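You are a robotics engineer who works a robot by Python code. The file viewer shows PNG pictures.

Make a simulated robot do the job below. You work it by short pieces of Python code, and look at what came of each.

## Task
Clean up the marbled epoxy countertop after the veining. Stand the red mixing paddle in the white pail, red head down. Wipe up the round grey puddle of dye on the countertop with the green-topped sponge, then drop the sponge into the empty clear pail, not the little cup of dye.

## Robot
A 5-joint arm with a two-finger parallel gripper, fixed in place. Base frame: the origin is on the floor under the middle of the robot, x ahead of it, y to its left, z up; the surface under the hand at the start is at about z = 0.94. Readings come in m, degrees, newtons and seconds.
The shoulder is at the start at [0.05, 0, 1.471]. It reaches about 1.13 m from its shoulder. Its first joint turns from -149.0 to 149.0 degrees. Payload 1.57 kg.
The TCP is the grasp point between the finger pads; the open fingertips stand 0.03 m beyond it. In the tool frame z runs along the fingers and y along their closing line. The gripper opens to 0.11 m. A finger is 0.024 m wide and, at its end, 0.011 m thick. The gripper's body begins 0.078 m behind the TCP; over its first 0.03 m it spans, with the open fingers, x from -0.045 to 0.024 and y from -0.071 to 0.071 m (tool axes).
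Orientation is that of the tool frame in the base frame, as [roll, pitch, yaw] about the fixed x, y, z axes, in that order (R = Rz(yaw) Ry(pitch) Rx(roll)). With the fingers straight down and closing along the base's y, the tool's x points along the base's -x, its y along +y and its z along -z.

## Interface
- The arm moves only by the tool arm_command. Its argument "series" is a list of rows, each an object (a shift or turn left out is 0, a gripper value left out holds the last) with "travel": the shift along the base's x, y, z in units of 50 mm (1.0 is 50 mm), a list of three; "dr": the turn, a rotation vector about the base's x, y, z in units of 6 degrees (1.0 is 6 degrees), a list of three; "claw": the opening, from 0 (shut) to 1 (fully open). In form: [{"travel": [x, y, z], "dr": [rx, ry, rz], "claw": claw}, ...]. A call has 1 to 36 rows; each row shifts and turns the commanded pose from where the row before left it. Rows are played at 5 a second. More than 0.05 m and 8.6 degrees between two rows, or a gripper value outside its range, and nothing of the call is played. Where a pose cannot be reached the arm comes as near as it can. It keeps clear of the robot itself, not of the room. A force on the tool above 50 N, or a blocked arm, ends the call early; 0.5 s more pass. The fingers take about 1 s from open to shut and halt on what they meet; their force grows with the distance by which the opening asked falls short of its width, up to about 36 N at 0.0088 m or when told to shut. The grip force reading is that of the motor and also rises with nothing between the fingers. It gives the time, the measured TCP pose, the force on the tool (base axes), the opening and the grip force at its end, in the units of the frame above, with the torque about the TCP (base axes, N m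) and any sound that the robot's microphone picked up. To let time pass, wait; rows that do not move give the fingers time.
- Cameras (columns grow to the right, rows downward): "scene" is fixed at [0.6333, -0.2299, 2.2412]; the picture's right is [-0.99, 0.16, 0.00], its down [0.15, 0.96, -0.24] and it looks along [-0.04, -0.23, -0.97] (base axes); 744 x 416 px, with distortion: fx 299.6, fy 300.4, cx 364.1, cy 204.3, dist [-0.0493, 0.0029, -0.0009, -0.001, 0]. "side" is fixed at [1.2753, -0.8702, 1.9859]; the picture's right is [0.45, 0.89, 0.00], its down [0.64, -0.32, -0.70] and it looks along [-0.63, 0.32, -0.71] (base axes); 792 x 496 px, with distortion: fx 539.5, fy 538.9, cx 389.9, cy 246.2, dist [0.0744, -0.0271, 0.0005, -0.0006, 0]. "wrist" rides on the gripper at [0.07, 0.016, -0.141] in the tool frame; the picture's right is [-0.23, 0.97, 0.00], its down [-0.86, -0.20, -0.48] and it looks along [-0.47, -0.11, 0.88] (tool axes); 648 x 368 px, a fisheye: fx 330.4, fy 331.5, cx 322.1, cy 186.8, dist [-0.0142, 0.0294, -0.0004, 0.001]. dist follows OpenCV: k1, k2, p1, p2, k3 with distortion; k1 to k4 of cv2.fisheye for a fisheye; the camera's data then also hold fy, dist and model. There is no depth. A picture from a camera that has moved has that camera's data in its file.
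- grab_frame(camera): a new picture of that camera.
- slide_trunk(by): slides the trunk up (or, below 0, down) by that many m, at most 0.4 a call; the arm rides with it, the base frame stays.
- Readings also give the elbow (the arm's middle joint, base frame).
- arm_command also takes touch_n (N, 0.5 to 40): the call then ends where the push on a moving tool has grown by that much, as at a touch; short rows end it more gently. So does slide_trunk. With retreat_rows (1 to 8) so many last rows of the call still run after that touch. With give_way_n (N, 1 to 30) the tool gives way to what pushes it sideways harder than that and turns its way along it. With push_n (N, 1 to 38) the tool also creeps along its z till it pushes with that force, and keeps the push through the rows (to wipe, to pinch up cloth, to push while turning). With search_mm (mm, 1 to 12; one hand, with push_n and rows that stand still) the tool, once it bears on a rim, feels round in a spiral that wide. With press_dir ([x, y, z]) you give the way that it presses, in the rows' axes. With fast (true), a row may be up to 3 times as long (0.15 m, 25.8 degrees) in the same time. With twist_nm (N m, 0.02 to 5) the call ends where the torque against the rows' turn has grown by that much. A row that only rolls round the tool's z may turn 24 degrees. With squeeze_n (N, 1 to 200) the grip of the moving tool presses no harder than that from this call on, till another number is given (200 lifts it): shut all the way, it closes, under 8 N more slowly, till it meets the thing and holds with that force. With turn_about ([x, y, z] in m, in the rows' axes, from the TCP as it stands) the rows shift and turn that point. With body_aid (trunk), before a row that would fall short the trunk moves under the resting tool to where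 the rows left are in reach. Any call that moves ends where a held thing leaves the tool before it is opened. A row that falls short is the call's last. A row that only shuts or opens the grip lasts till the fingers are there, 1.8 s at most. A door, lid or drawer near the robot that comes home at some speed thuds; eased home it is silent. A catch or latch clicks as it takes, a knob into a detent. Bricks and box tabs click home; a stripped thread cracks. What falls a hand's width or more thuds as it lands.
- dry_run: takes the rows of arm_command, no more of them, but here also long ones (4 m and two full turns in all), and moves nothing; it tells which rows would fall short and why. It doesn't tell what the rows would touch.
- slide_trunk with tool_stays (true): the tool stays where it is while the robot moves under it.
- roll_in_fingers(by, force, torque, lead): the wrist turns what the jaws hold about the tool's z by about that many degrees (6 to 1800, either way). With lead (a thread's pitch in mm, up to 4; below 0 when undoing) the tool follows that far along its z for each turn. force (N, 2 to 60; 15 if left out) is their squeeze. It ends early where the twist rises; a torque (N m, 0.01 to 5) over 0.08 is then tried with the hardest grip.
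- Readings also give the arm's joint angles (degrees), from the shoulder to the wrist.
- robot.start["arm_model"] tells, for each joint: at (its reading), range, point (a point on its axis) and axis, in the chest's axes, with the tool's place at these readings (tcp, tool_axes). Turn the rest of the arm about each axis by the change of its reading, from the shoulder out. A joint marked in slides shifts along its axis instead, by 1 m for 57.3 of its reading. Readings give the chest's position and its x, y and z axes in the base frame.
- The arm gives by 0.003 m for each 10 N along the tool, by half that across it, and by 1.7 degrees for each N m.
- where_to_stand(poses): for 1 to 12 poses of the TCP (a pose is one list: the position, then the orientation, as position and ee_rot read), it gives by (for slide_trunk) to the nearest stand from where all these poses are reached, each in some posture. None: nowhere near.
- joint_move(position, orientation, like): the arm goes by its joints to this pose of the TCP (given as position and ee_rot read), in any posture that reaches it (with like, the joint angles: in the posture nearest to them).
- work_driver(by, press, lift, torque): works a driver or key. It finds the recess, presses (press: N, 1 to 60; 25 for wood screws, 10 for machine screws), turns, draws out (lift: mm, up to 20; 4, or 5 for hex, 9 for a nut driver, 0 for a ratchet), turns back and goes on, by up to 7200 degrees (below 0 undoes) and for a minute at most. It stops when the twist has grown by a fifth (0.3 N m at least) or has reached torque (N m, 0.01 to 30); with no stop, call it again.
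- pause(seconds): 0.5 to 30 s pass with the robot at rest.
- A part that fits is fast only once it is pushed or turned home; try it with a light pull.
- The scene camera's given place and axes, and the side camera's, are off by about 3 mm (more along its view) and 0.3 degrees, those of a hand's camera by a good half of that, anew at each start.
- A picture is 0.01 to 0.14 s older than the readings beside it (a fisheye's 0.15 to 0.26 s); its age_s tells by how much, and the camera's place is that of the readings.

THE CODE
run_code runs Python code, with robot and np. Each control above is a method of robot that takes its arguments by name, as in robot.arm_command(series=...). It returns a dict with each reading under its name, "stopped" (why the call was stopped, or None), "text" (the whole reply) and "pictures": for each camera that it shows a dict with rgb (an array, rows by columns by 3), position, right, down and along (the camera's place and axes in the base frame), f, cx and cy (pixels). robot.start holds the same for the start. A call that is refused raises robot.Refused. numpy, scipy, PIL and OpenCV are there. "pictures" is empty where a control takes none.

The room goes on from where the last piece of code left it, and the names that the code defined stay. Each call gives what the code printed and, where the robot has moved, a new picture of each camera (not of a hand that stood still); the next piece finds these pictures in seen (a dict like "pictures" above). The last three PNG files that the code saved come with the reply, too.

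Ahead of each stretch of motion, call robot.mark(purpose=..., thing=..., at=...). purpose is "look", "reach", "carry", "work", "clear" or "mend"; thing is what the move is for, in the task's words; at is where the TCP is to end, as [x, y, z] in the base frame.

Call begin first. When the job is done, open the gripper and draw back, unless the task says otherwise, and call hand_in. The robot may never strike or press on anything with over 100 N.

Request:
begin()

```text
The code runs in /workdir/runs/start0.
clock: 0.0
position: [0.7878, -0.223, 1.2337]
ee_rot: [180.0, 0.0, -180.0]
contact_force: [-0.7, 0.4, 0.1]
wrist_torque: [0.01, 0.02, 0.0]
finger_gap: 0.1102
finger_force: 0.2
joint angles: [16.8, 0.0, 0.0, 14.4, 0.0, -90.0, -16.8]
elbow: [0.6914, -0.1952, 1.4683]
trunk travel left (down, up): [-0.966, 0.004]
chest position: [0.0002, -0.0007, 1.4724]
chest axes: [[1.0, 0.0, 0.0001], [0.0, 1.0, 0.0], [-0.0001, 0.0, 1.0]]
at 0 s; pictures: scene, wrist, side
```

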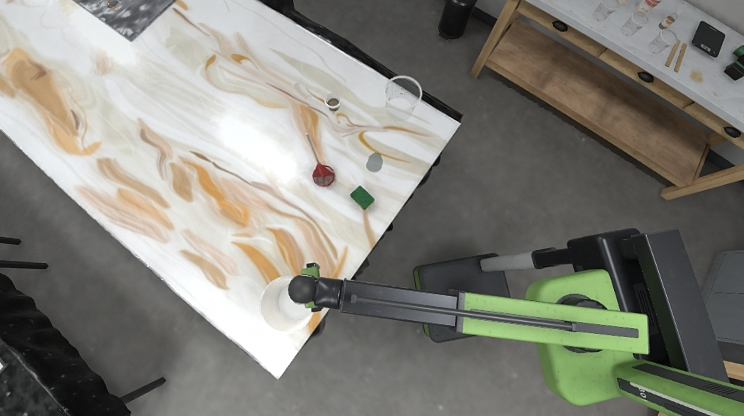

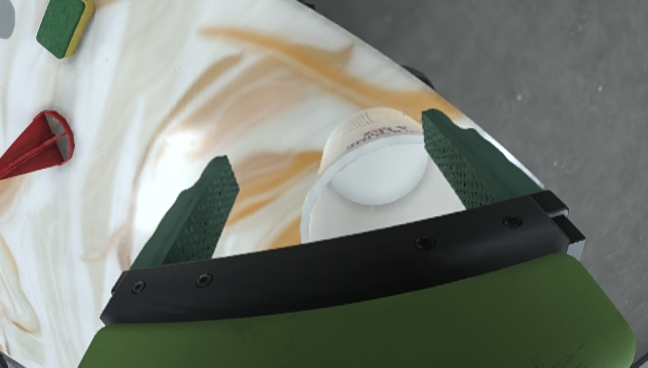

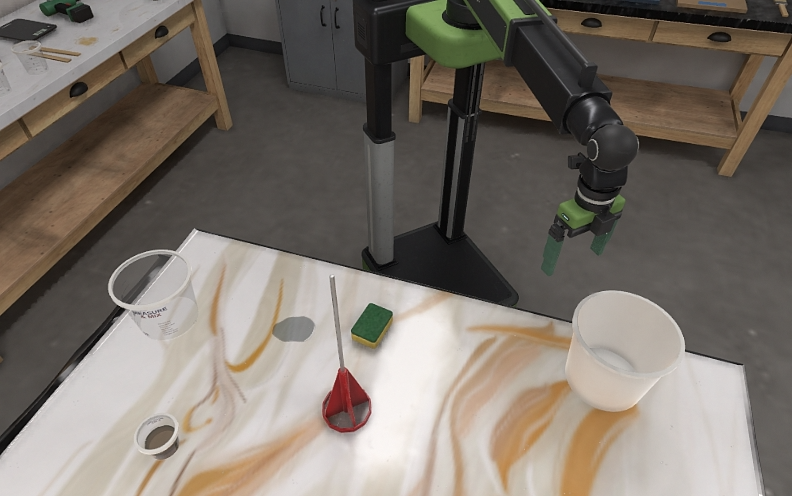

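```python
import cv2, json
from PIL import Image
S=robot.start
print(S.keys())
print(S['text'])
print(S['arm_model'])
for k,p in S['pictures'].items():
    print(k,{a:(b if a!='rgb' else b.shape) for a,b in p.items()})
def crop(p,box,sc,name):
    im=Image.fromarray(p['rgb']).crop(box)
    im=im.resize((im.width*sc,im.height*sc),Image.BICUBIC); im.save(name)
P=S['pictures']
crop(P['scene'],(250,60,470,230),5,'a.png')
crop(P['side'],(250,260,430,450),5,'b.png')
crop(P['side'],(520,150,720,430),4,'c.png')
```

```text
dict_keys(['stopped', 'text', 'clock', 'position', 'ee_rot', 'contact_force', 'wrist_torque', 'finger_gap', 'finger_force', 'joint angles', 'elbow', 'trunk travel left (down, up)', 'chest position', 'chest axes', 'pictures', 'arm_model'])
clock: 0.0
position: [0.7878, -0.223, 1.2337]
ee_rot: [180.0, 0.0, -180.0]
contact_force: [-0.7, 0.4, 0.1]
wrist_torque: [0.01, 0.02, 0.0]
finger_gap: 0.1102
finger_force: 0.2
joint angles: [16.8, 0.0, 0.0, 14.4, 0.0, -90.0, -16.8]
elbow: [0.6914, -0.1952, 1.4683]
trunk travel left (down, up): [-0.966, 0.004]
chest position: [0.0002, -0.0007, 1.4724]
chest axes: [[1.0, 0.0, 0.0001], [0.0, 1.0, 0.0], [-0.0001, 0.0, 1.0]]
{'at': [16.84, 0.0, 0.0, 14.39, 0.0, -90.0, -16.85], 'range': [[-147.0, 147.0], [0.0, 0.0], [0.0, 0.0], [0.0, 22.0], [-164.0, 164.0], [-115.0, 115.0], [-172.0, 172.0]], 'point': [[0.0501, 0.0, -0.1099], [0.0501, 0.0, 0.0001], [0.4329, -0.1159, 0.0001], [0.6924, -0.1945, 0.0001], [0.6924, -0.1945, 0.0001], [0.7881, -0.2235, 0.0001], [0.7881, -0.2235, -0.0649]], 'axis': [[-0.0001, 0.0, -1.0], [0.0, 0.0, 0.0], [0.0, 0.0, 0.0], [0.9571, -0.2898, -0.0001], [0.9571, -0.2898, -0.0001], [-0.2898, -0.9571, 0.0001], [-0.0001, 0.0, -1.0]], 'slides': [False, False, False, True, False, False, False], 'tcp': [0.7881, -0.2235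, -0.2379], 'tool_axes': [[-1.0, 0.0, 0.0001], [0.0, 1.0, 0.0], [-0.0001, 0.0, -1.0]]}
scene {'position': array([ 0.6333, -0.2299,  2.2412]), 'right': array([-0.9874,  0.1584,  0.    ]), 'down': array([ 0.1538,  0.9591, -0.2378]), 'along': array([-0.0377, -0.2348, -0.9713]), 'f': 299.6, 'cx': 364.1, 'cy': 204.3, 'fy': 300.4, 'dist': array([-0.0493,  0.0029, -0.0009, -0.001 ,  0.    ]), 'model': 'radial', 'age_s': 0.1, 'rgb': (416, 744, 3)}
wrist {'position': array([ 0.7183, -0.2077,  1.3739]), 'right': array([ 2.282e-01,  9.737e-01, -2.000e-04]), 'down': array([ 0.8549, -0.2001,  0.4785]), 'along': array([ 0.4659, -0.1094, -0.8781]), 'f': 330.4, 'cx': 322.1, 'cy': 186.8, 'fy': 331.5, 'dist': array([-0.0142,  0.0294, -0.0004,  0.001 ]), 'model': 'fisheye', 'age_s': 0.187, 'rgb': (368, 648, 3)}
side {'position': array([ 1.2753, -0.8702,  1.9859]), 'right': array([0.452, 0.892, 0.   ]), 'down': array([ 0.6355, -0.3221, -0.7017]), 'along': array([-0.6259,  0.3172, -0.7125]), 'f': 539.5, 'cx': 389.9, 'cy': 246.2, 'fy': 538.9, 'dist': array([ 0.0744, -0.0271,  0.0005, -0.0006,  0.    ]), 'model': 'radial', 'age_s': 0.084, 'rgb': (496, 792, 3)}
at 0 s; pictures: a.png, b.png, c.png
```

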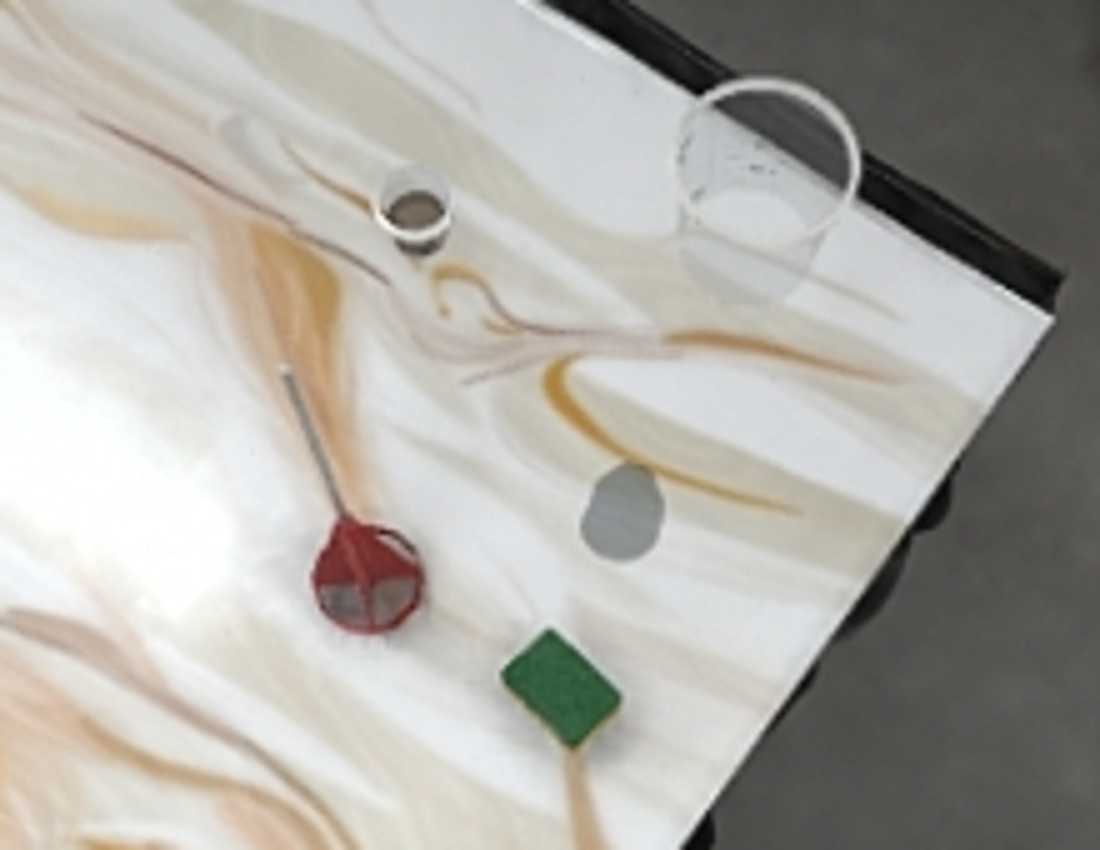

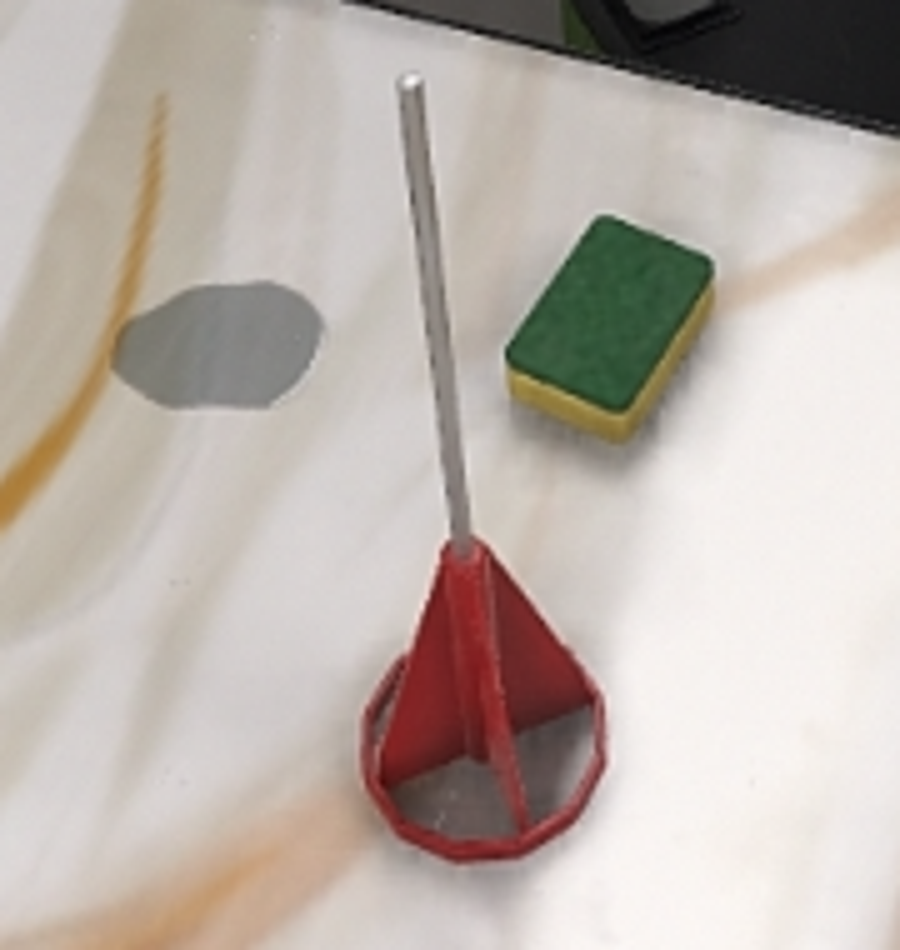

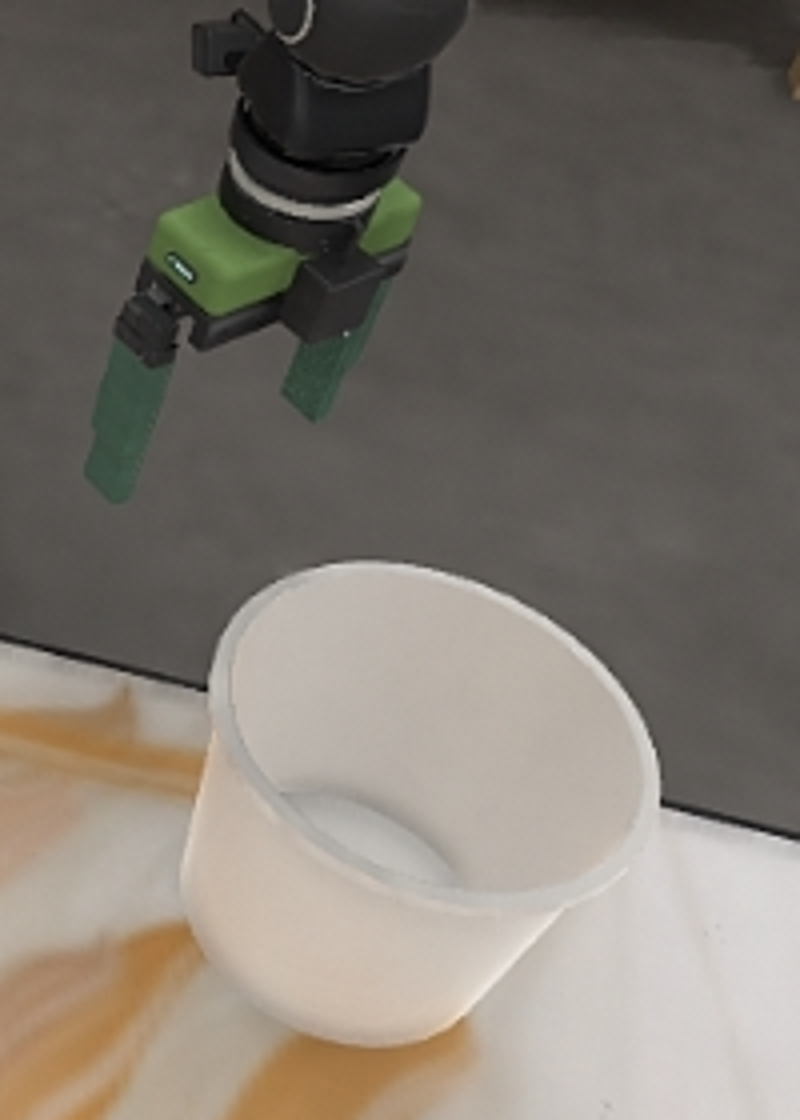

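```python
from scipy.spatial.transform import Rotation as Rot
from scipy.optimize import least_squares
def KM(p): return np.array([[p['f'],0,p['cx']],[0,p.get('fy',p['f']),p['cy']],[0,0,1.]])
def RM(p):
    R=np.array([p['right'],p['down'],p['along']],float)
    u,s,vt=np.linalg.svd(R); return u@vt
def ray(p,uv):
    uv=np.array(uv,float).reshape(-1,1,2)
    if p['model']=='fisheye': n=cv2.fisheye.undistortPoints(uv,KM(p),np.array(p['dist'],float))
    else: n=cv2.undistortPointsIter(uv,KM(p),np.array(p['dist'],float),None,None,(3,100,1e-10))
    n=n.reshape(-1,2); d=np.c_[n,np.ones(len(n))]@RM(p)
    return d/np.linalg.norm(d,axis=1)[:,None]
def proj(p,X):
    X=(np.array(X,float).reshape(-1,3)-p['position'])@RM(p).T
    if p['model']=='fisheye': uv,_=cv2.fisheye.projectPoints(X.reshape(-1,1,3),np.zeros(3),np.zeros(3),KM(p),np.array(p['dist'],float))
    else: uv,_=cv2.projectPoints(X,np.zeros(3),np.zeros(3),KM(p),np.array(p['dist'],float))
    return uv.reshape(-1,2)
def onz(p,uv,z):
    d=ray(p,uv); return p['position']+d*((z-p['position'][2])/d[:,2])[:,None]
def tri(obs):
    A=np.zeros((3,3));b=np.zeros(3)
    for p,uv in obs:
        d=ray(p,uv)[0];M=np.eye(3)-np.outer(d,d);A+=M;b+=M@p['position']
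    X=np.linalg.solve(A,b)
    return X,[np.round(proj(p,X)[0]-uv,1) for p,uv in obs]
np.set_printoptions(precision=4,suppress=True)
def un(box,sc,xy): return np.array(box[:2])+(np.array(xy,float)+.5)/sc-.5
A=lambda *xy: un((250,60),5,xy); B=lambda *xy: un((250,260),5,xy)
sc_,sd_,wr_=P['scene'],P['side'],P['wrist']
print('shaft top',tri([(sc_,A(285,371)),(sd_,B(410,80))]))
print('shaft base',tri([(sc_,A(345,520)),(sd_,B(462,550))]))
print('ring c',tri([(sc_,A(368,580)),(sd_,B(484,742))]))
for a,b in [((551,626),(603,209)),((625,696),(719,261)),((573,748),(622,416)),((498,677),(500,360))]:
    print('sponge',tri([(sc_,A(*a)),(sd_,B(*b))]))
for a,b in [((551,626),(500,360)),((625,696),(603,209)),((573,748),(719,261)),((498,677),(622,416))]:
    print('sponge',tri([(sc_,A(*a)),(sd_,B(*b))]))
print('puddle',tri([(sc_,A(623,513)),(sd_,B(220,346))]))
print('corner',tri([(sc_,A(1053,318)),(sd_,(195,230))]))
crop(P['scene'],(240,250,360,390),7,'a.png')
crop(P['side'],(90,220,230,470),4,'b.png')
crop(P['wrist'],(0,0,480,260),3,'c.png')
```

```text
shaft top (array([ 0.7446, -0.7013,  1.3632]), [array([ 0. , -0.1]), array([0.2, 0.1])])
shaft base (array([ 0.745 , -0.7027,  1.0987]), [array([-0.1,  0.1]), array([-0.2, -0.1])])
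ring c (array([ 0.7455, -0.7024,  0.9531]), [array([-0.,  0.]), array([-0.1, -0. ])])
sponge (array([ 0.5993, -0.5857,  1.0791]), [array([-1.3,  2.1]), array([-4.4, -1.7])])
sponge (array([ 0.5573, -0.5296,  0.9752]), [array([-4.2,  5.9]), array([-12.3,  -5.1])])
sponge (array([ 0.5762, -0.5489,  0.8586]), [array([ 1.1, -1.9]), array([4. , 1.3])])
sponge (array([ 0.624 , -0.6076,  0.9939]), [array([ 3.2, -6.2]), array([13.1,  3.7])])
sponge (array([ 0.5893, -0.6255,  0.9763]), [array([-0.1,  0.1]), array([-0.2, -0.1])])
sponge (array([ 0.5366, -0.5496,  0.9841]), [array([-0.2,  0.3]), array([-0.6, -0.2])])
sponge (array([ 0.5876, -0.5128,  0.9809]), [array([-0. ,  0.1]), array([-0.1, -0. ])])
sponge (array([ 0.6416, -0.5882,  0.9749]), [array([ 0.1, -0.1]), array([0.3, 0.1])])
puddle (array([ 0.5055, -0.7314,  0.9499]), [array([ 0.1, -0.1]), array([0.2, 0.1])])
corner (array([ 0.067 , -0.8602,  0.9519]), [array([-0.2,  0.4]), array([-0.7, -0.4])])
at 0 s; pictures: a.png, b.png, c.png
```

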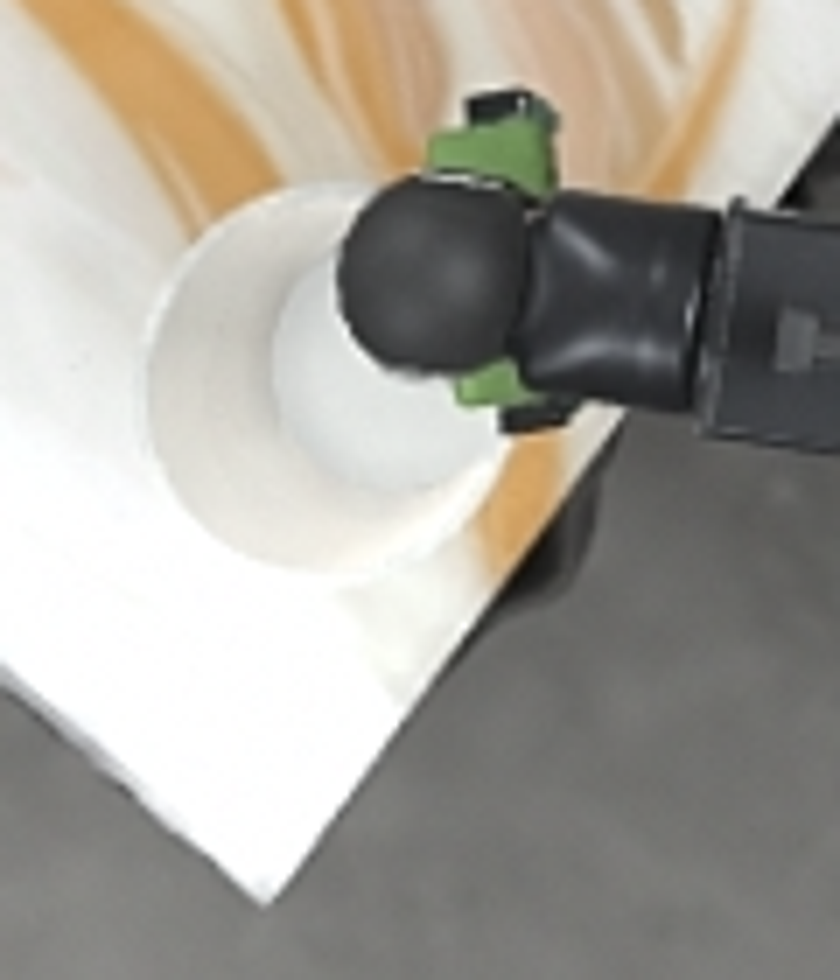

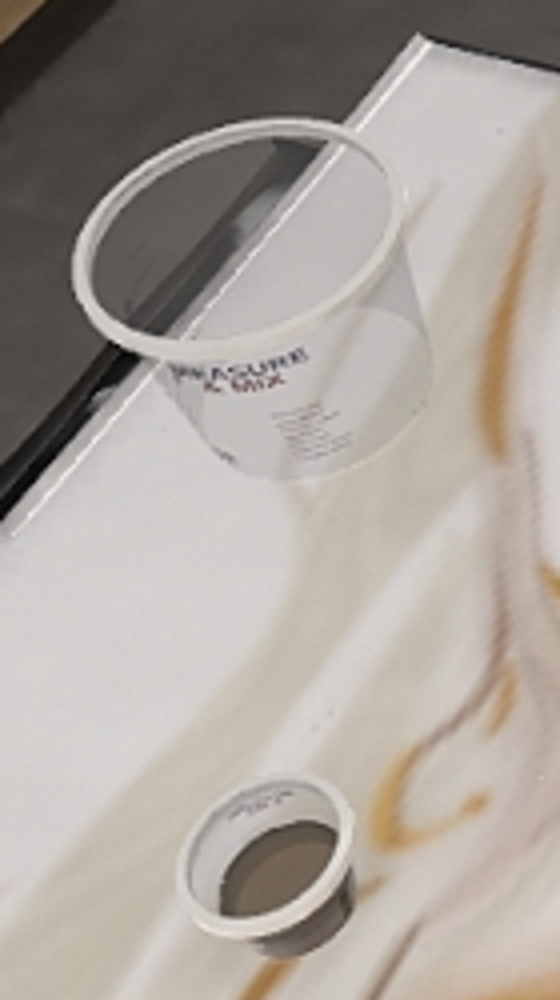

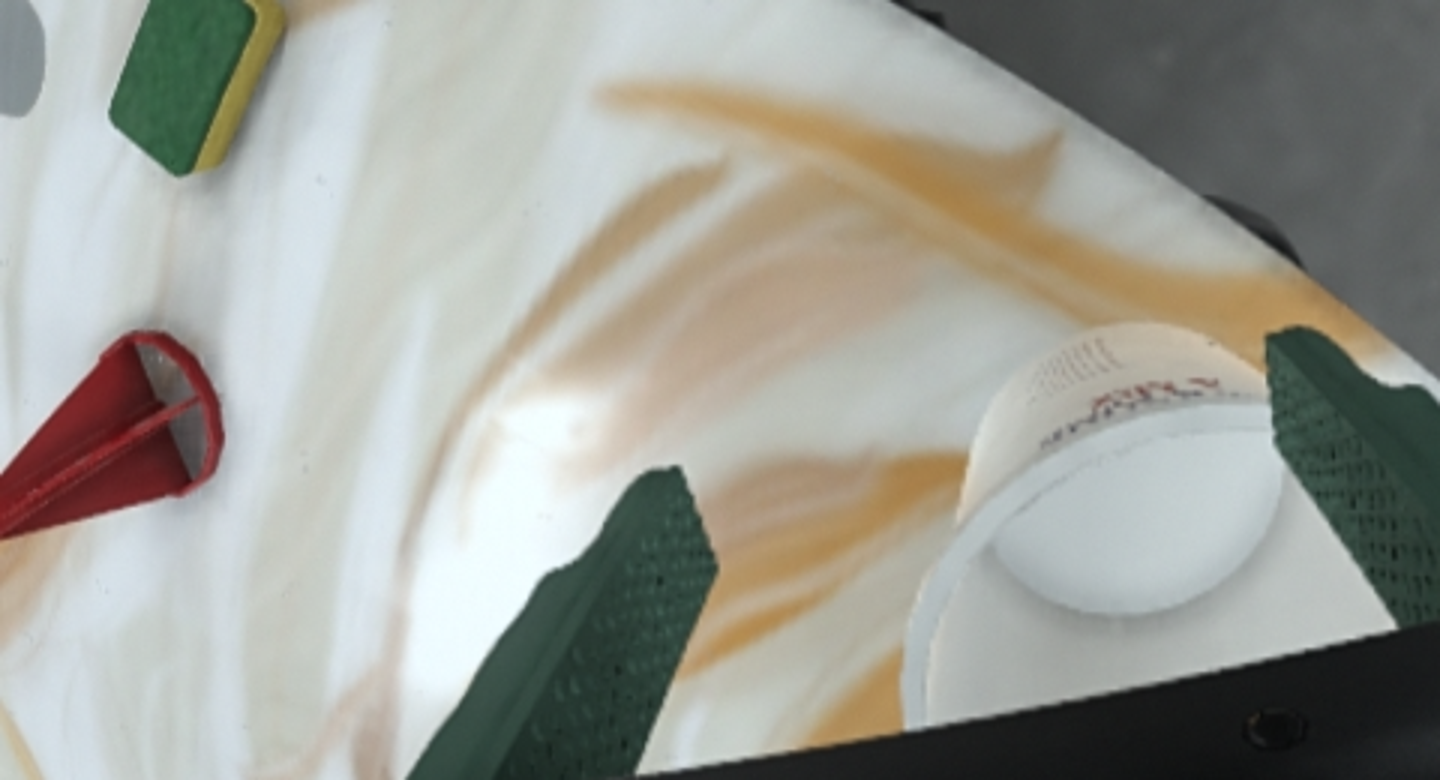

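```python
def fitcirc(obs,x0):
    def res(x):
        r=[]
        for p,uvs in obs:
            Q=onz(p,uvs,x[2]); r+=list(np.hypot(Q[:,0]-x[0],Q[:,1]-x[1])-x[3])
        return r
    s=least_squares(res,x0); return s.x,np.abs(s.fun).max()
C=lambda *xy: un((520,150),4,xy); D=lambda *xy: un((240,250),7,xy); W=lambda *xy: un((0,0),3,xy); E=lambda *xy: un((90,220),4,xy)
ws=[C(*q) for q in [(208,700),(240,612),(300,571),(370,559),(470,578),(570,634),(640,712),(661,790),(640,860),(565,909),(480,913),(380,889),(280,826)]]
wsc=[D(*q) for q in [(143,380),(165,280),(230,210),(320,180),(160,470),(230,555),(330,583),(430,550)]]
ww=[W(*q) for q in [(903,690),(925,580),(1000,490),(1100,432),(1200,402),(1260,398)]]
print('white rim',fitcirc([(sd_,ws),(sc_,wsc)],[.88,-.15,1.12,.11]))
print('white rim',fitcirc([(sd_,ws),(sc_,wsc),(wr_,ww)],[.88,-.15,1.12,.11]))
print('white bottom',fitcirc([(sd_,[C(*q) for q in [(285,793),(330,793),(400,822),(455,875)]]),(sc_,[D(*q) for q in [(274,360),(295,290),(300,440),(350,478),(410,492)]]),(wr_,[W(*q) for q in [(997,550),(1050,598),(1120,615),(1200,597),(1262,540),(1282,480)]])],[.88,-.15,.95,.08]))
cs=[E(*q) for q in [(72,275),(100,205),(180,145),(280,117),(360,135),(408,195),(385,275),(300,335),(180,362),(100,335)]]
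csc=[A(*q) for q in [(672,165),(700,100),(770,73),(835,105),(862,170),(835,228),(770,254),(700,225)]]
print('clear rim',fitcirc([(sd_,cs),(sc_,csc)],[.35,-1,1.1,.08]))
print('cup',tri([(sc_,A(414,203)),(sd_,E(268,856))]))
pud=[B(*q) for q in [(110,355),(125,322),(190,288),(270,281),(310,300),(324,330),(305,375),(270,406),(170,408),(130,385)]]
for z in (.94,.945,.95):
    print(z,onz(sd_,pud,z)[:,:2].T)
print(onz(sc_,[A(*q) for q in [(632,463),(600,478),(581,520),(592,550),(620,562),(652,545),(665,510),(657,478)]],.947)[:,:2].T)
print('corner2',tri([(sc_,D(267,908)),(sd_,(743,365))]))
print('sp',tri([(sc_,A(498,677)),(sd_,B(622,416)),(wr_,W(182,182))]),tri([(sc_,A(551,626)),(sd_,B(500,360)),(wr_,W(105,118))]))
```

```text
white rim (array([ 0.9235, -0.1817,  1.1192,  0.1012]), np.float64(0.006092966465411007))
white rim (array([ 0.9231, -0.1798,  1.117 ,  0.1014]), np.float64(0.006567033184548779))
white bottom (array([ 0.923 , -0.1764,  0.9483,  0.0734]), np.float64(0.005816493904015993))
clear rim (array([ 0.3403, -0.9795,  1.0907,  0.0866]), np.float64(0.005727399143778608))
cup (array([ 0.6527, -1.0471,  1.0008]), [array([-0.1,  0.1]), array([-0.3, -0.1])])
0.94 [[ 0.4792  0.4641  0.459   0.4725  0.4919  0.5114  0.5315  0.5403  0.5203
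   0.4997]
 [-0.7778 -0.7656 -0.7317 -0.6962 -0.6832 -0.6836 -0.7008 -0.7213 -0.7626
  -0.7749]]
0.945 [[ 0.483   0.468   0.4629  0.4764  0.4956  0.515   0.535   0.5438  0.524
   0.5034]
 [-0.7783 -0.7661 -0.7324 -0.697  -0.6841 -0.6845 -0.7016 -0.722  -0.7631
  -0.7753]]
0.95 [[ 0.4868  0.4719  0.4668  0.4802  0.4994  0.5187  0.5386  0.5474  0.5276
   0.5071]
 [-0.7787 -0.7666 -0.733  -0.6979 -0.685  -0.6854 -0.7024 -0.7227 -0.7636
  -0.7758]]
[[ 0.489   0.5208  0.5449  0.5396  0.5162  0.4845  0.4668  0.4686]
 [-0.7796 -0.7695 -0.7314 -0.701  -0.6855 -0.6971 -0.7289 -0.7612]]
corner2 (array([1.0331, 0.1066, 0.9526]), [array([-0.2,  0.2]), array([-0.6, -0.1])])
sp (array([ 0.6397, -0.5875,  0.9704]), [array([0.6, 0.2]), array([0.2, 0.5]), array([-0.7,  1.3])]) (array([ 0.5873, -0.625 ,  0.9715]), [array([0.4, 0.5]), array([-0.2,  0.4]), array([-0.9,  1.2])])
at 0 s; pictures: none, as the robot has not moved
```

```python
SH=np.array([0.0503,-0.0007])
def Rtool(az,tilt,spin=0):
    # az: azimuth deg of the lean, tilt: 0 down, 90 level outward; spin about tool z
    R0=Rot.from_matrix(np.diag([-1.,1,-1]))
    return Rot.from_euler('z',az,degrees=True)*Rot.from_euler('y',-tilt,degrees=True)*R0*Rot.from_euler('z',spin,degrees=True)
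def pol(r,az,z): return np.array([SH[0]+r*np.cos(np.radians(az)),SH[1]+r*np.sin(np.radians(az)),z])
def topol(X): d=np.array(X[:2])-SH; return np.hypot(*d),np.degrees(np.arctan2(d[1],d[0]))
def rows_from(p0,R0,poses):
    rows=[];p=np.array(p0,float);R=R0
    for q in poses:
        r={'travel':list(map(float,(q[0]-p)/0.05)),'dr':list(map(float,(q[1]*R.inv()).as_rotvec(degrees=True)/6))}
        if len(q)>2 and q[2] is not None: r['claw']=float(q[2])
        rows.append(r);p=np.array(q[0],float);R=q[1]
    return rows
p0=np.array(S['position']);R0=Rot.from_euler('xyz',S['ee_rot'],degrees=True)
print(robot.dry_run(series=[{'travel':[0,0,-.5]}]*8)['text'])
rp,azp=topol([.745,-.702]);print(rp,azp,topol(p0))
N=16;poses=[]
r0,az0=topol(p0)
for i in range(1,N+1):
    s=i/N; t=90*s; az=az0+(azp-az0)*s
    poses.append((pol(r0+(rp-.1-r0)*s,az,p0[2]+(1.25-p0[2])*s),Rtool(az,t,az0*(1-s))))
print((Rtool(az0,0,az0)*R0.inv()).magnitude())
print(robot.dry_run(series=rows_from(p0,R0,poses))['text'])
print(robot.where_to_stand(poses=[list(pol(rp,azp,1.25))+list(Rtool(azp,90).as_euler('xyz',degrees=True))])['text'])
```

```text
would fall short: row 1, 2, 3, 4, 5, 6, 7, 8 (row 1: the arm can't take that pose from this posture; short by 0.025 m and 0.0 degrees; the last pose is in reach with the trunk moved by -0.2 m; with body_aid the robot looks for a place from which the rows are in reach)
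0.9871320985562164 -45.27088060697304 (np.float64(0.7702749768751416), np.float64(-16.77405309048585))
1.7319121124709866e-16
would fall short: row 3, 4, 5, 6, 7, 8, 9, 10, 11, 12, 13, 14, 15, 16 (row 3: the arm can't take that pose from this posture; short by 0.026 m and 6.0 degrees; no clear posture reaches the last pose from here; with body_aid the robot looks for a place from which the rows are in reach)
by: None
at 0 s; pictures: scene, wrist, side
```

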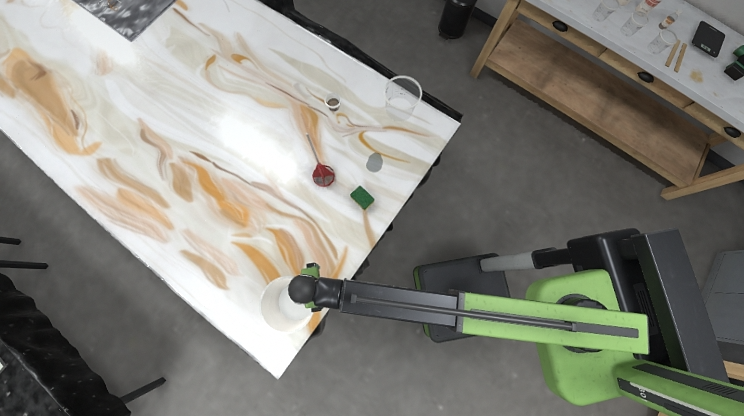

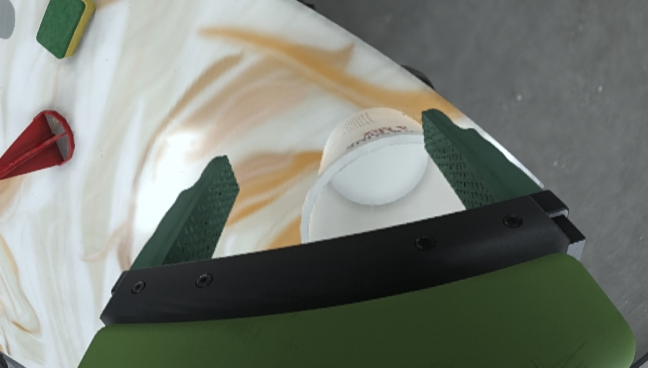

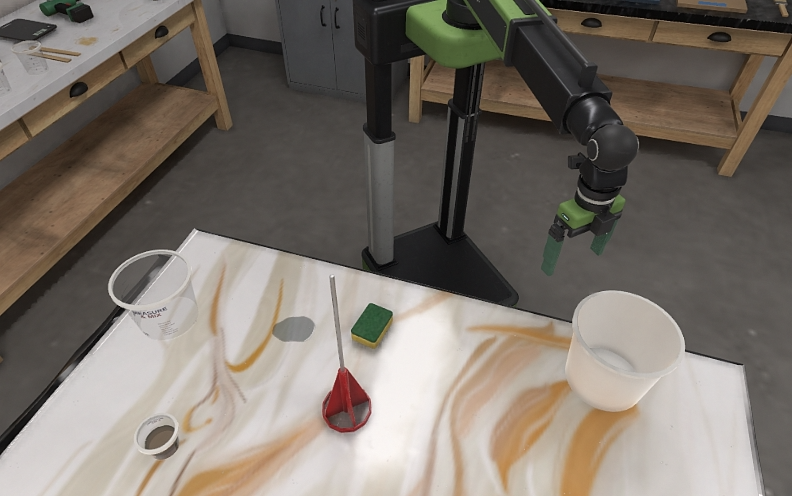

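```python
L=0.2379
def FK(az,rw,tilt,spin,zw):
    t=np.radians(tilt)
    return pol(rw+L*np.sin(t),az,zw-L*np.cos(t)),Rtool(az,tilt,spin)
def ease(s): s=np.clip(s,0,1); return s*s*(3-2*s)
def state(r):
    p=np.array(r['position']);R=Rot.from_euler('xyz',r['ee_rot'],degrees=True);return p,R
def chk(rows): return max(np.linalg.norm(r['travel'])*.05 for r in rows),max(np.linalg.norm(r['dr'])*6 for r in rows)
TILT=79
zw=p0[2]+L
rwp=rp-L*np.sin(np.radians(TILT))
N=20;poses=[]
for i in range(1,N+1):
    s=ease(i/N); s2=ease(i/(N-3))
    p,R=FK(az0+(azp-az0)*s,r0+(rwp-r0)*s,TILT*s2,az0*(1-s),zw)
    poses.append((p,R,1-0.4*s))
    print(i,p,round(np.hypot(p[0]-.745,p[1]+.702),3))
rows=rows_from(p0,R0,poses);print(chk(rows))
print(robot.dry_run(series=rows)['text'])
```

```text
1 [ 0.79   -0.2266  1.2337] 0.478
2 [ 0.7961 -0.2369  1.234 ] 0.468
3 [ 0.8054 -0.2534  1.2352] 0.453
4 [ 0.8167 -0.2757  1.2381] 0.432
5 [ 0.8288 -0.3031  1.2435] 0.408
6 [ 0.8405 -0.335   1.2519] 0.379
7 [ 0.8505 -0.3705  1.2638] 0.348
8 [ 0.8574 -0.4085  1.2792] 0.314
9 [ 0.8605 -0.4478  1.2976] 0.279
10 [ 0.8591 -0.4871  1.3182] 0.243
11 [ 0.8531 -0.5251  1.34  ] 0.207
12 [ 0.843  -0.5607  1.3618] 0.172
13 [ 0.8295 -0.593   1.3822] 0.138
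14 [ 0.8138 -0.6215  1.4   ] 0.106
15 [ 0.7973 -0.6459  1.414 ] 0.077
16 [ 0.7811 -0.6659  1.423 ] 0.051
17 [ 0.7666 -0.6814  1.4262] 0.03
18 [ 0.755  -0.6926  1.4262] 0.014
19 [ 0.7476 -0.6996  1.4262] 0.004
20 [ 0.745  -0.702   1.4262] 0.0
(np.float64(0.044400135705729496), np.float64(7.635262163568291))
every row is in reach
at 0 s; pictures: scene, wrist, side
```

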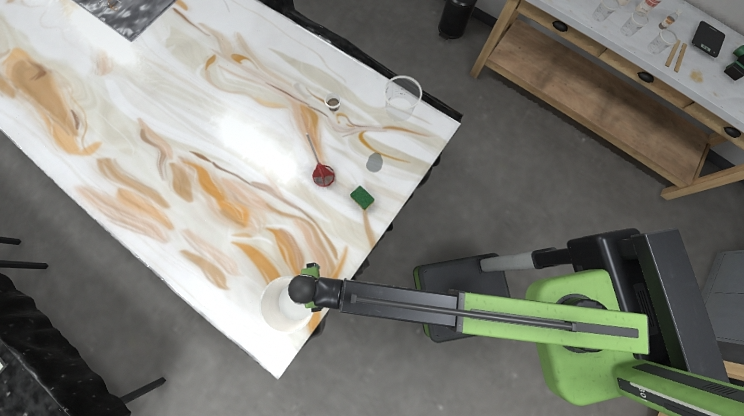

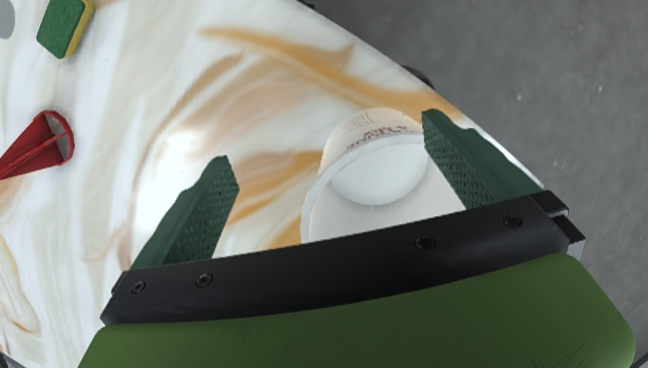

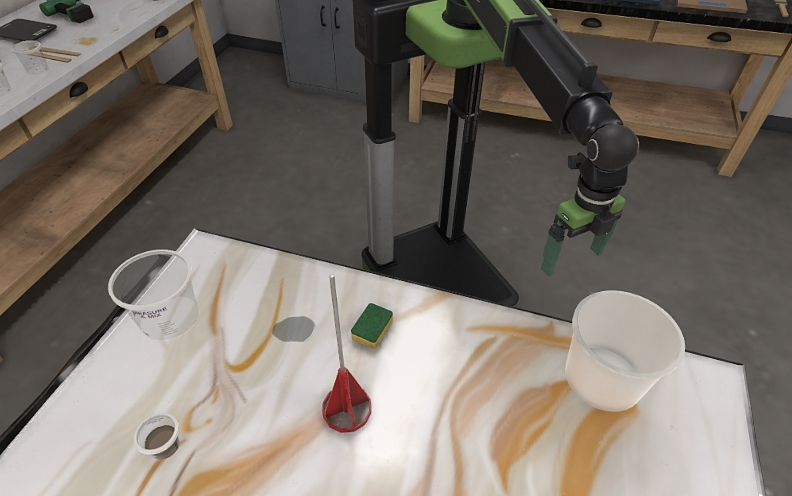

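```python
robot.mark(purpose='reach',thing='red mixing paddle',at=[0.745,-0.702,1.21])
r=robot.arm_command(series=rows);print(r['text'])
cmd=poses[-1]
```

```text
clock: 4.5
position: [0.7438, -0.703, 1.4259]
ee_rot: [-179.8, 78.9, 135.0]
contact_force: [0.7, -0.4, -0.3]
wrist_torque: [-0.01, -0.01, -0.01]
finger_gap: 0.0661
finger_force: 0.0
joint angles: [45.3, 0.0, 0.0, 13.4, 0.5, -11.1, -0.6]
elbow: [0.509, -0.4658, 1.4715]
joints allow a turn about the tool's z of: [170.0, -170.0]
trunk travel left (down, up): [-0.966, 0.004]
chest position: [0.0001, -0.0007, 1.4726]
chest axes: [[1.0, 0.0, 0.0001], [0.0, 1.0, 0.0], [-0.0001, 0.0, 1.0]]
at 4 s; pictures: scene, wrist, side
```

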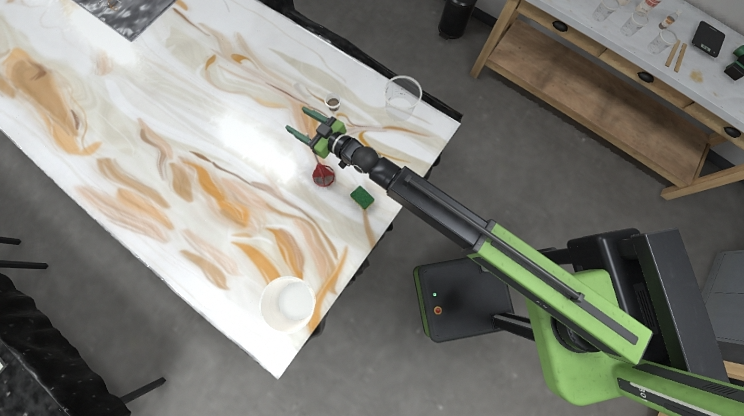

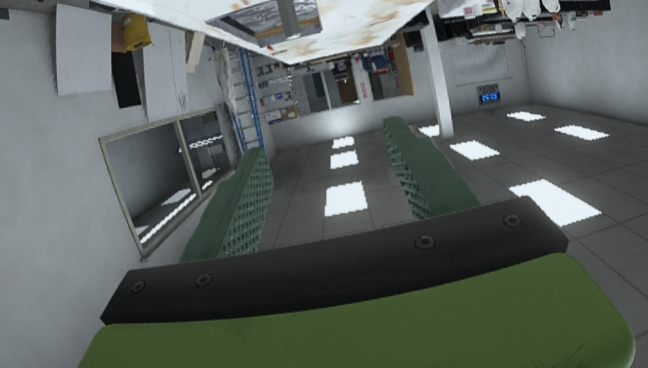

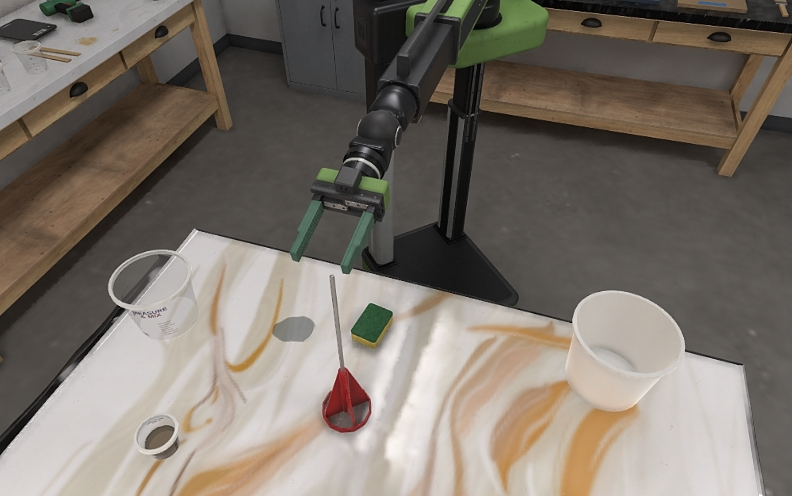

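```python
P1=dict(seen);r1=r
crop(P1['scene'],(275,95,355,195),10,'a.png')
crop(P1['side'],(275,190,395,300),8,'b.png')
crop(P1['scene'],(245,265,325,345),10,'c.png')
p,R=state(r)
for sg in (-1,1):
    X=p+R.apply([0,sg*(.033+.0055),.03]);print(X,(proj(sc_,X)[0]+.5-[275,95])*10,(proj(sd_,X)[0]+.5-[275,190])*8)
```

```text
[ 0.7372 -0.751   1.4202] [293.4784 156.8225] [161.3109 546.1259]
[ 0.7919 -0.6968  1.4201] [133.3832 341.3998] [560.795  645.9911]
at 4 s; pictures: a.png, b.png, c.png
```

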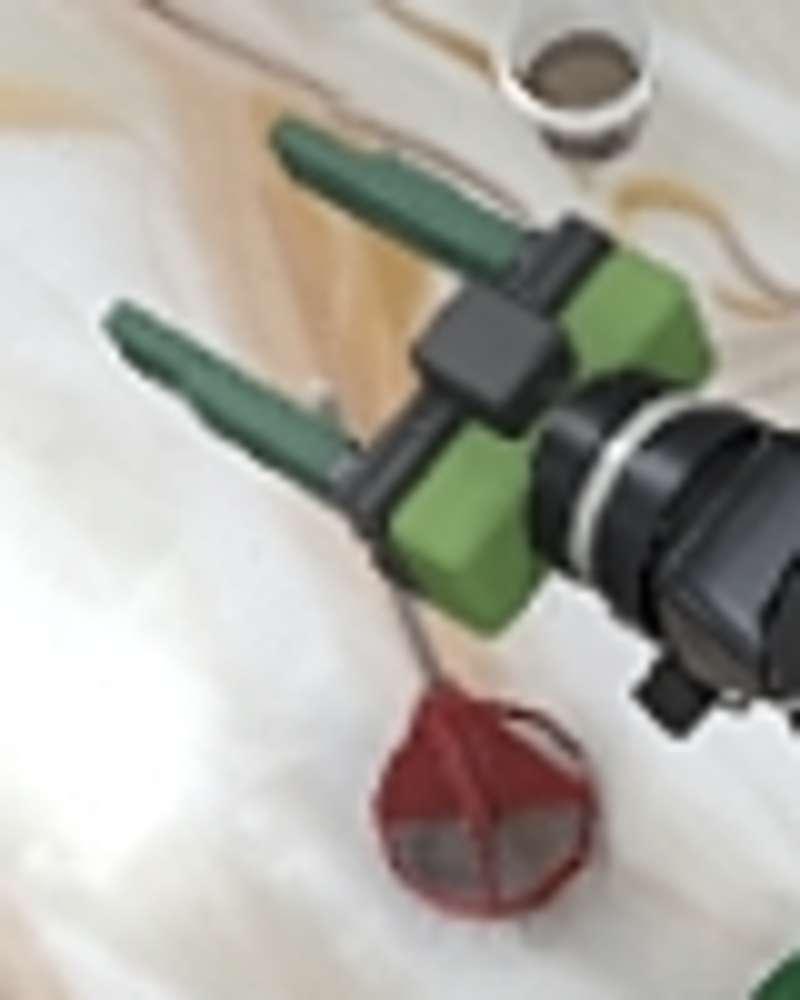

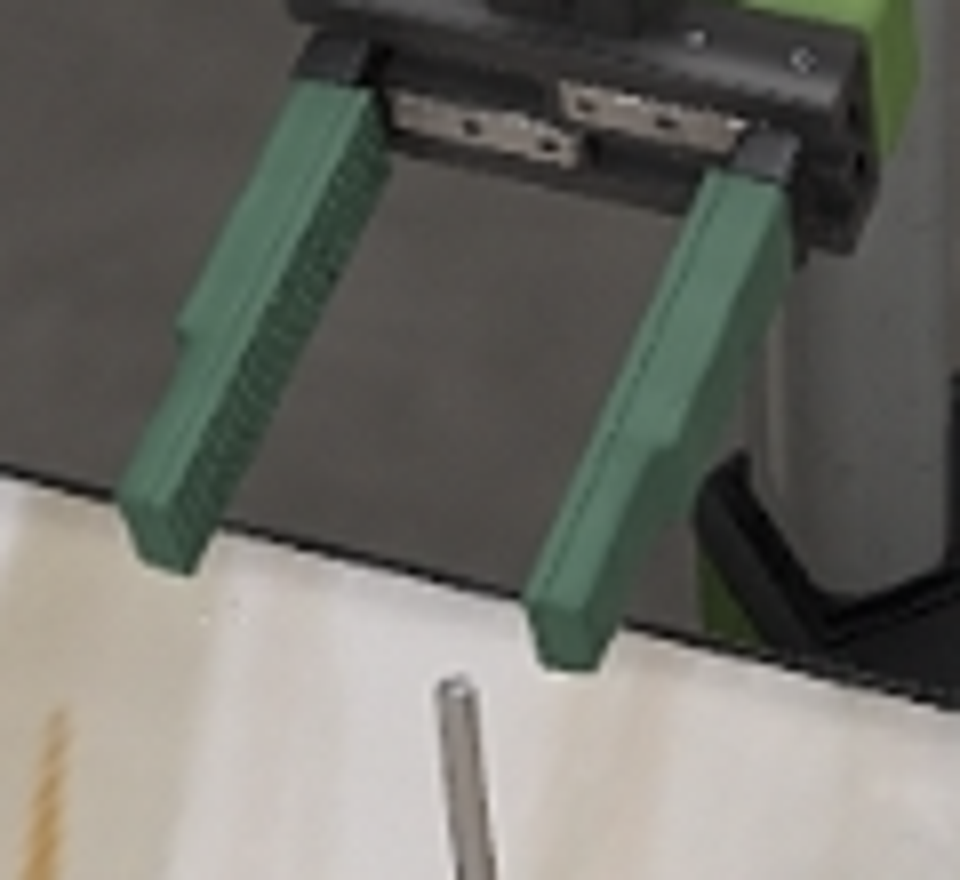

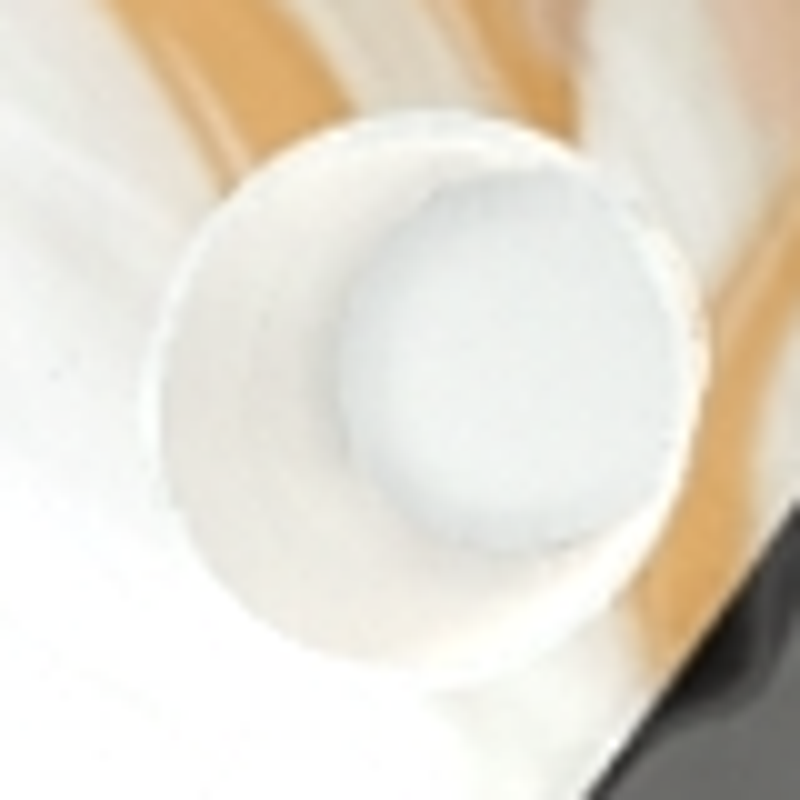

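```python
a=lambda *xy: un((275,95),10,xy); b=lambda *xy: un((275,190),8,xy); c=lambda *xy: un((245,265),10,xy)
for sg,u,v in [(-1,(279,128),(142,498)),(1,(112,312),(552,603))]:
    X=p+R.apply([-.011,sg*(.033+.0055),.03]);T=tri([(sc_,a(*u)),(sd_,b(*v))]);print(X,T,T[0]-X)
wsc2=[c(*q) for q in [(140,410),(170,270),(240,180),(350,120),(440,110),(575,152),(670,240),(712,360),(690,500),(620,610),(430,692)]]
print(fitcirc([(sd_,ws),(sc_,wsc2)],[.88,-.15,1.12,.11]))
print(onz(sc_,[c(*q) for q in [(338,360),(520,555),(520,170),(520,362)]],.948))
```

```text
[ 0.7387 -0.7525  1.4309] (array([ 0.7384, -0.7527,  1.4342]), [array([ 0. , -0.1]), array([0.2, 0.1])]) [-0.0003 -0.0002  0.0033]
[ 0.7934 -0.6983  1.4309] (array([ 0.7944, -0.6987,  1.4347]), [array([-0. ,  0.1]), array([-0.1, -0.1])]) [ 0.0011 -0.0005  0.0039]
(array([ 0.9239, -0.1794,  1.1173,  0.103 ]), np.float64(0.0037107846730739247))
[[ 0.9998 -0.1932  0.948 ]
 [ 0.9334 -0.1051  0.948 ]
 [ 0.9162 -0.2581  0.948 ]
 [ 0.9248 -0.1809  0.948 ]]
at 4 s; pictures: none, as the robot has not moved
```

```python
r=robot.slide_trunk(by=-0.215);print(r['text'])
```

```text
clock: 7.4
position: [0.744, -0.7024, 1.2109]
ee_rot: [-179.8, 79.0, 134.9]
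contact_force: [0.4, -0.1, -0.1]
wrist_torque: [-0.02, 0.02, 0.0]
finger_gap: 0.0661
finger_force: 0.0
joint angles: [45.3, 0.0, 0.0, 13.4, -0.1, -11.0, 0.1]
elbow: [0.5095, -0.4669, 1.2561]
trunk travel left (down, up): [-0.751, 0.219]
chest position: [-0.0008, 0.0005, 1.2563]
chest axes: [[1.0, 0.0, 0.0001], [0.0, 1.0, 0.0], [-0.0001, 0.0, 1.0]]
at 7 s; pictures: scene, wrist, side
```

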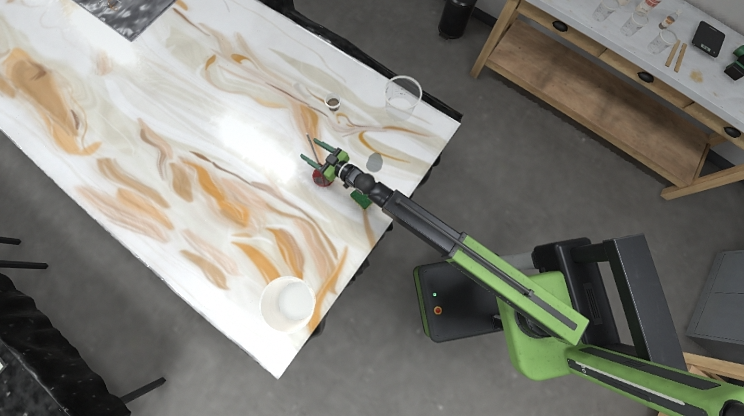

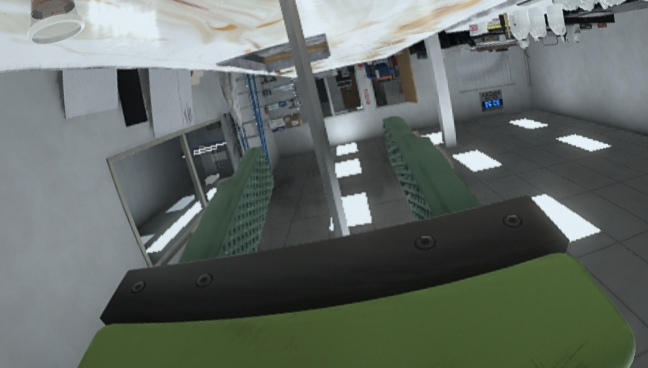

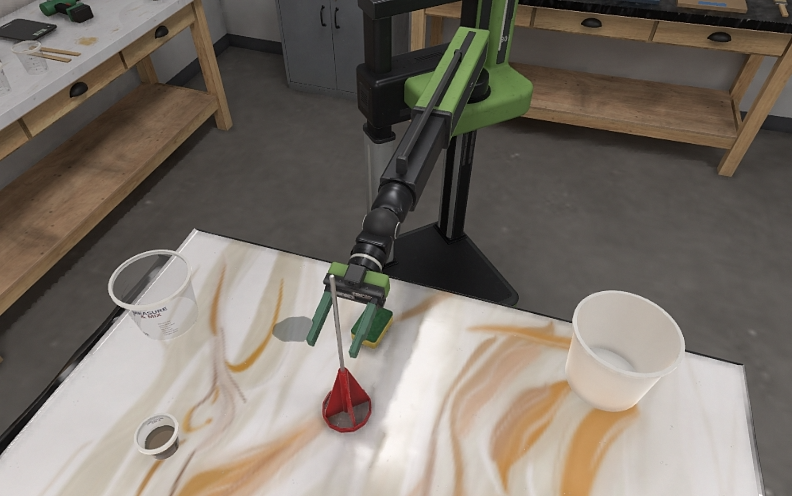

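```python
print(proj(seen['wrist'],[r['position']]))
r=robot.arm_command(series=[{'claw':c_} for c_ in (.42,.26,.15,.08,0,0)]);print(r['text'])
if 0.003<r['finger_gap']<0.014:
    robot.mark(purpose='carry',thing='red mixing paddle',at=[0.924,-0.179,1.214])
    r=robot.slide_trunk(by=0.215);print(r['text'])
```

```text
[[319.244  180.6212]]
clock: 9.1
position: [0.7441, -0.7019, 1.2102]
ee_rot: [179.8, 79.0, 134.6]
contact_force: [-0.5, 1.5, 2.2]
mean force: [-0.1, 0.35, 0.51]
wrist_torque: [0.03, -0.02, -0.03]
finger_gap: 0.0078
finger_force: 36.3
joint angles: [45.3, 0.0, 0.0, 13.4, -0.4, -11.1, 0.4]
elbow: [0.5089, -0.4651, 1.2563]
joints allow a turn about the tool's z of: [170.0, -170.0]
trunk travel left (down, up): [-0.751, 0.219]
chest position: [-0.001, 0.0008, 1.2566]
chest axes: [[1.0, 0.0, 0.0003], [0.0, 1.0, -0.0002], [-0.0003, 0.0002, 1.0]]
clock: 11.9
position: [0.7456, -0.7033, 1.4256]
ee_rot: [180.0, 78.9, 134.7]
contact_force: [-0.8, 0.0, -2.1]
wrist_torque: [0.02, 0.01, -0.01]
finger_gap: 0.0078
finger_force: 36.7
joint angles: [45.3, 0.0, 0.0, 13.4, -0.2, -11.1, 0.2]
elbow: [0.5105, -0.4641, 1.4706]
trunk travel left (down, up): [-0.966, 0.004]
chest position: [0.0002, 0.0005, 1.4714]
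chest axes: [[1.0, 0.0, 0.0], [0.0, 1.0, 0.0002], [0.0, -0.0002, 1.0]]
at 12 s; pictures: scene, wrist, side
```

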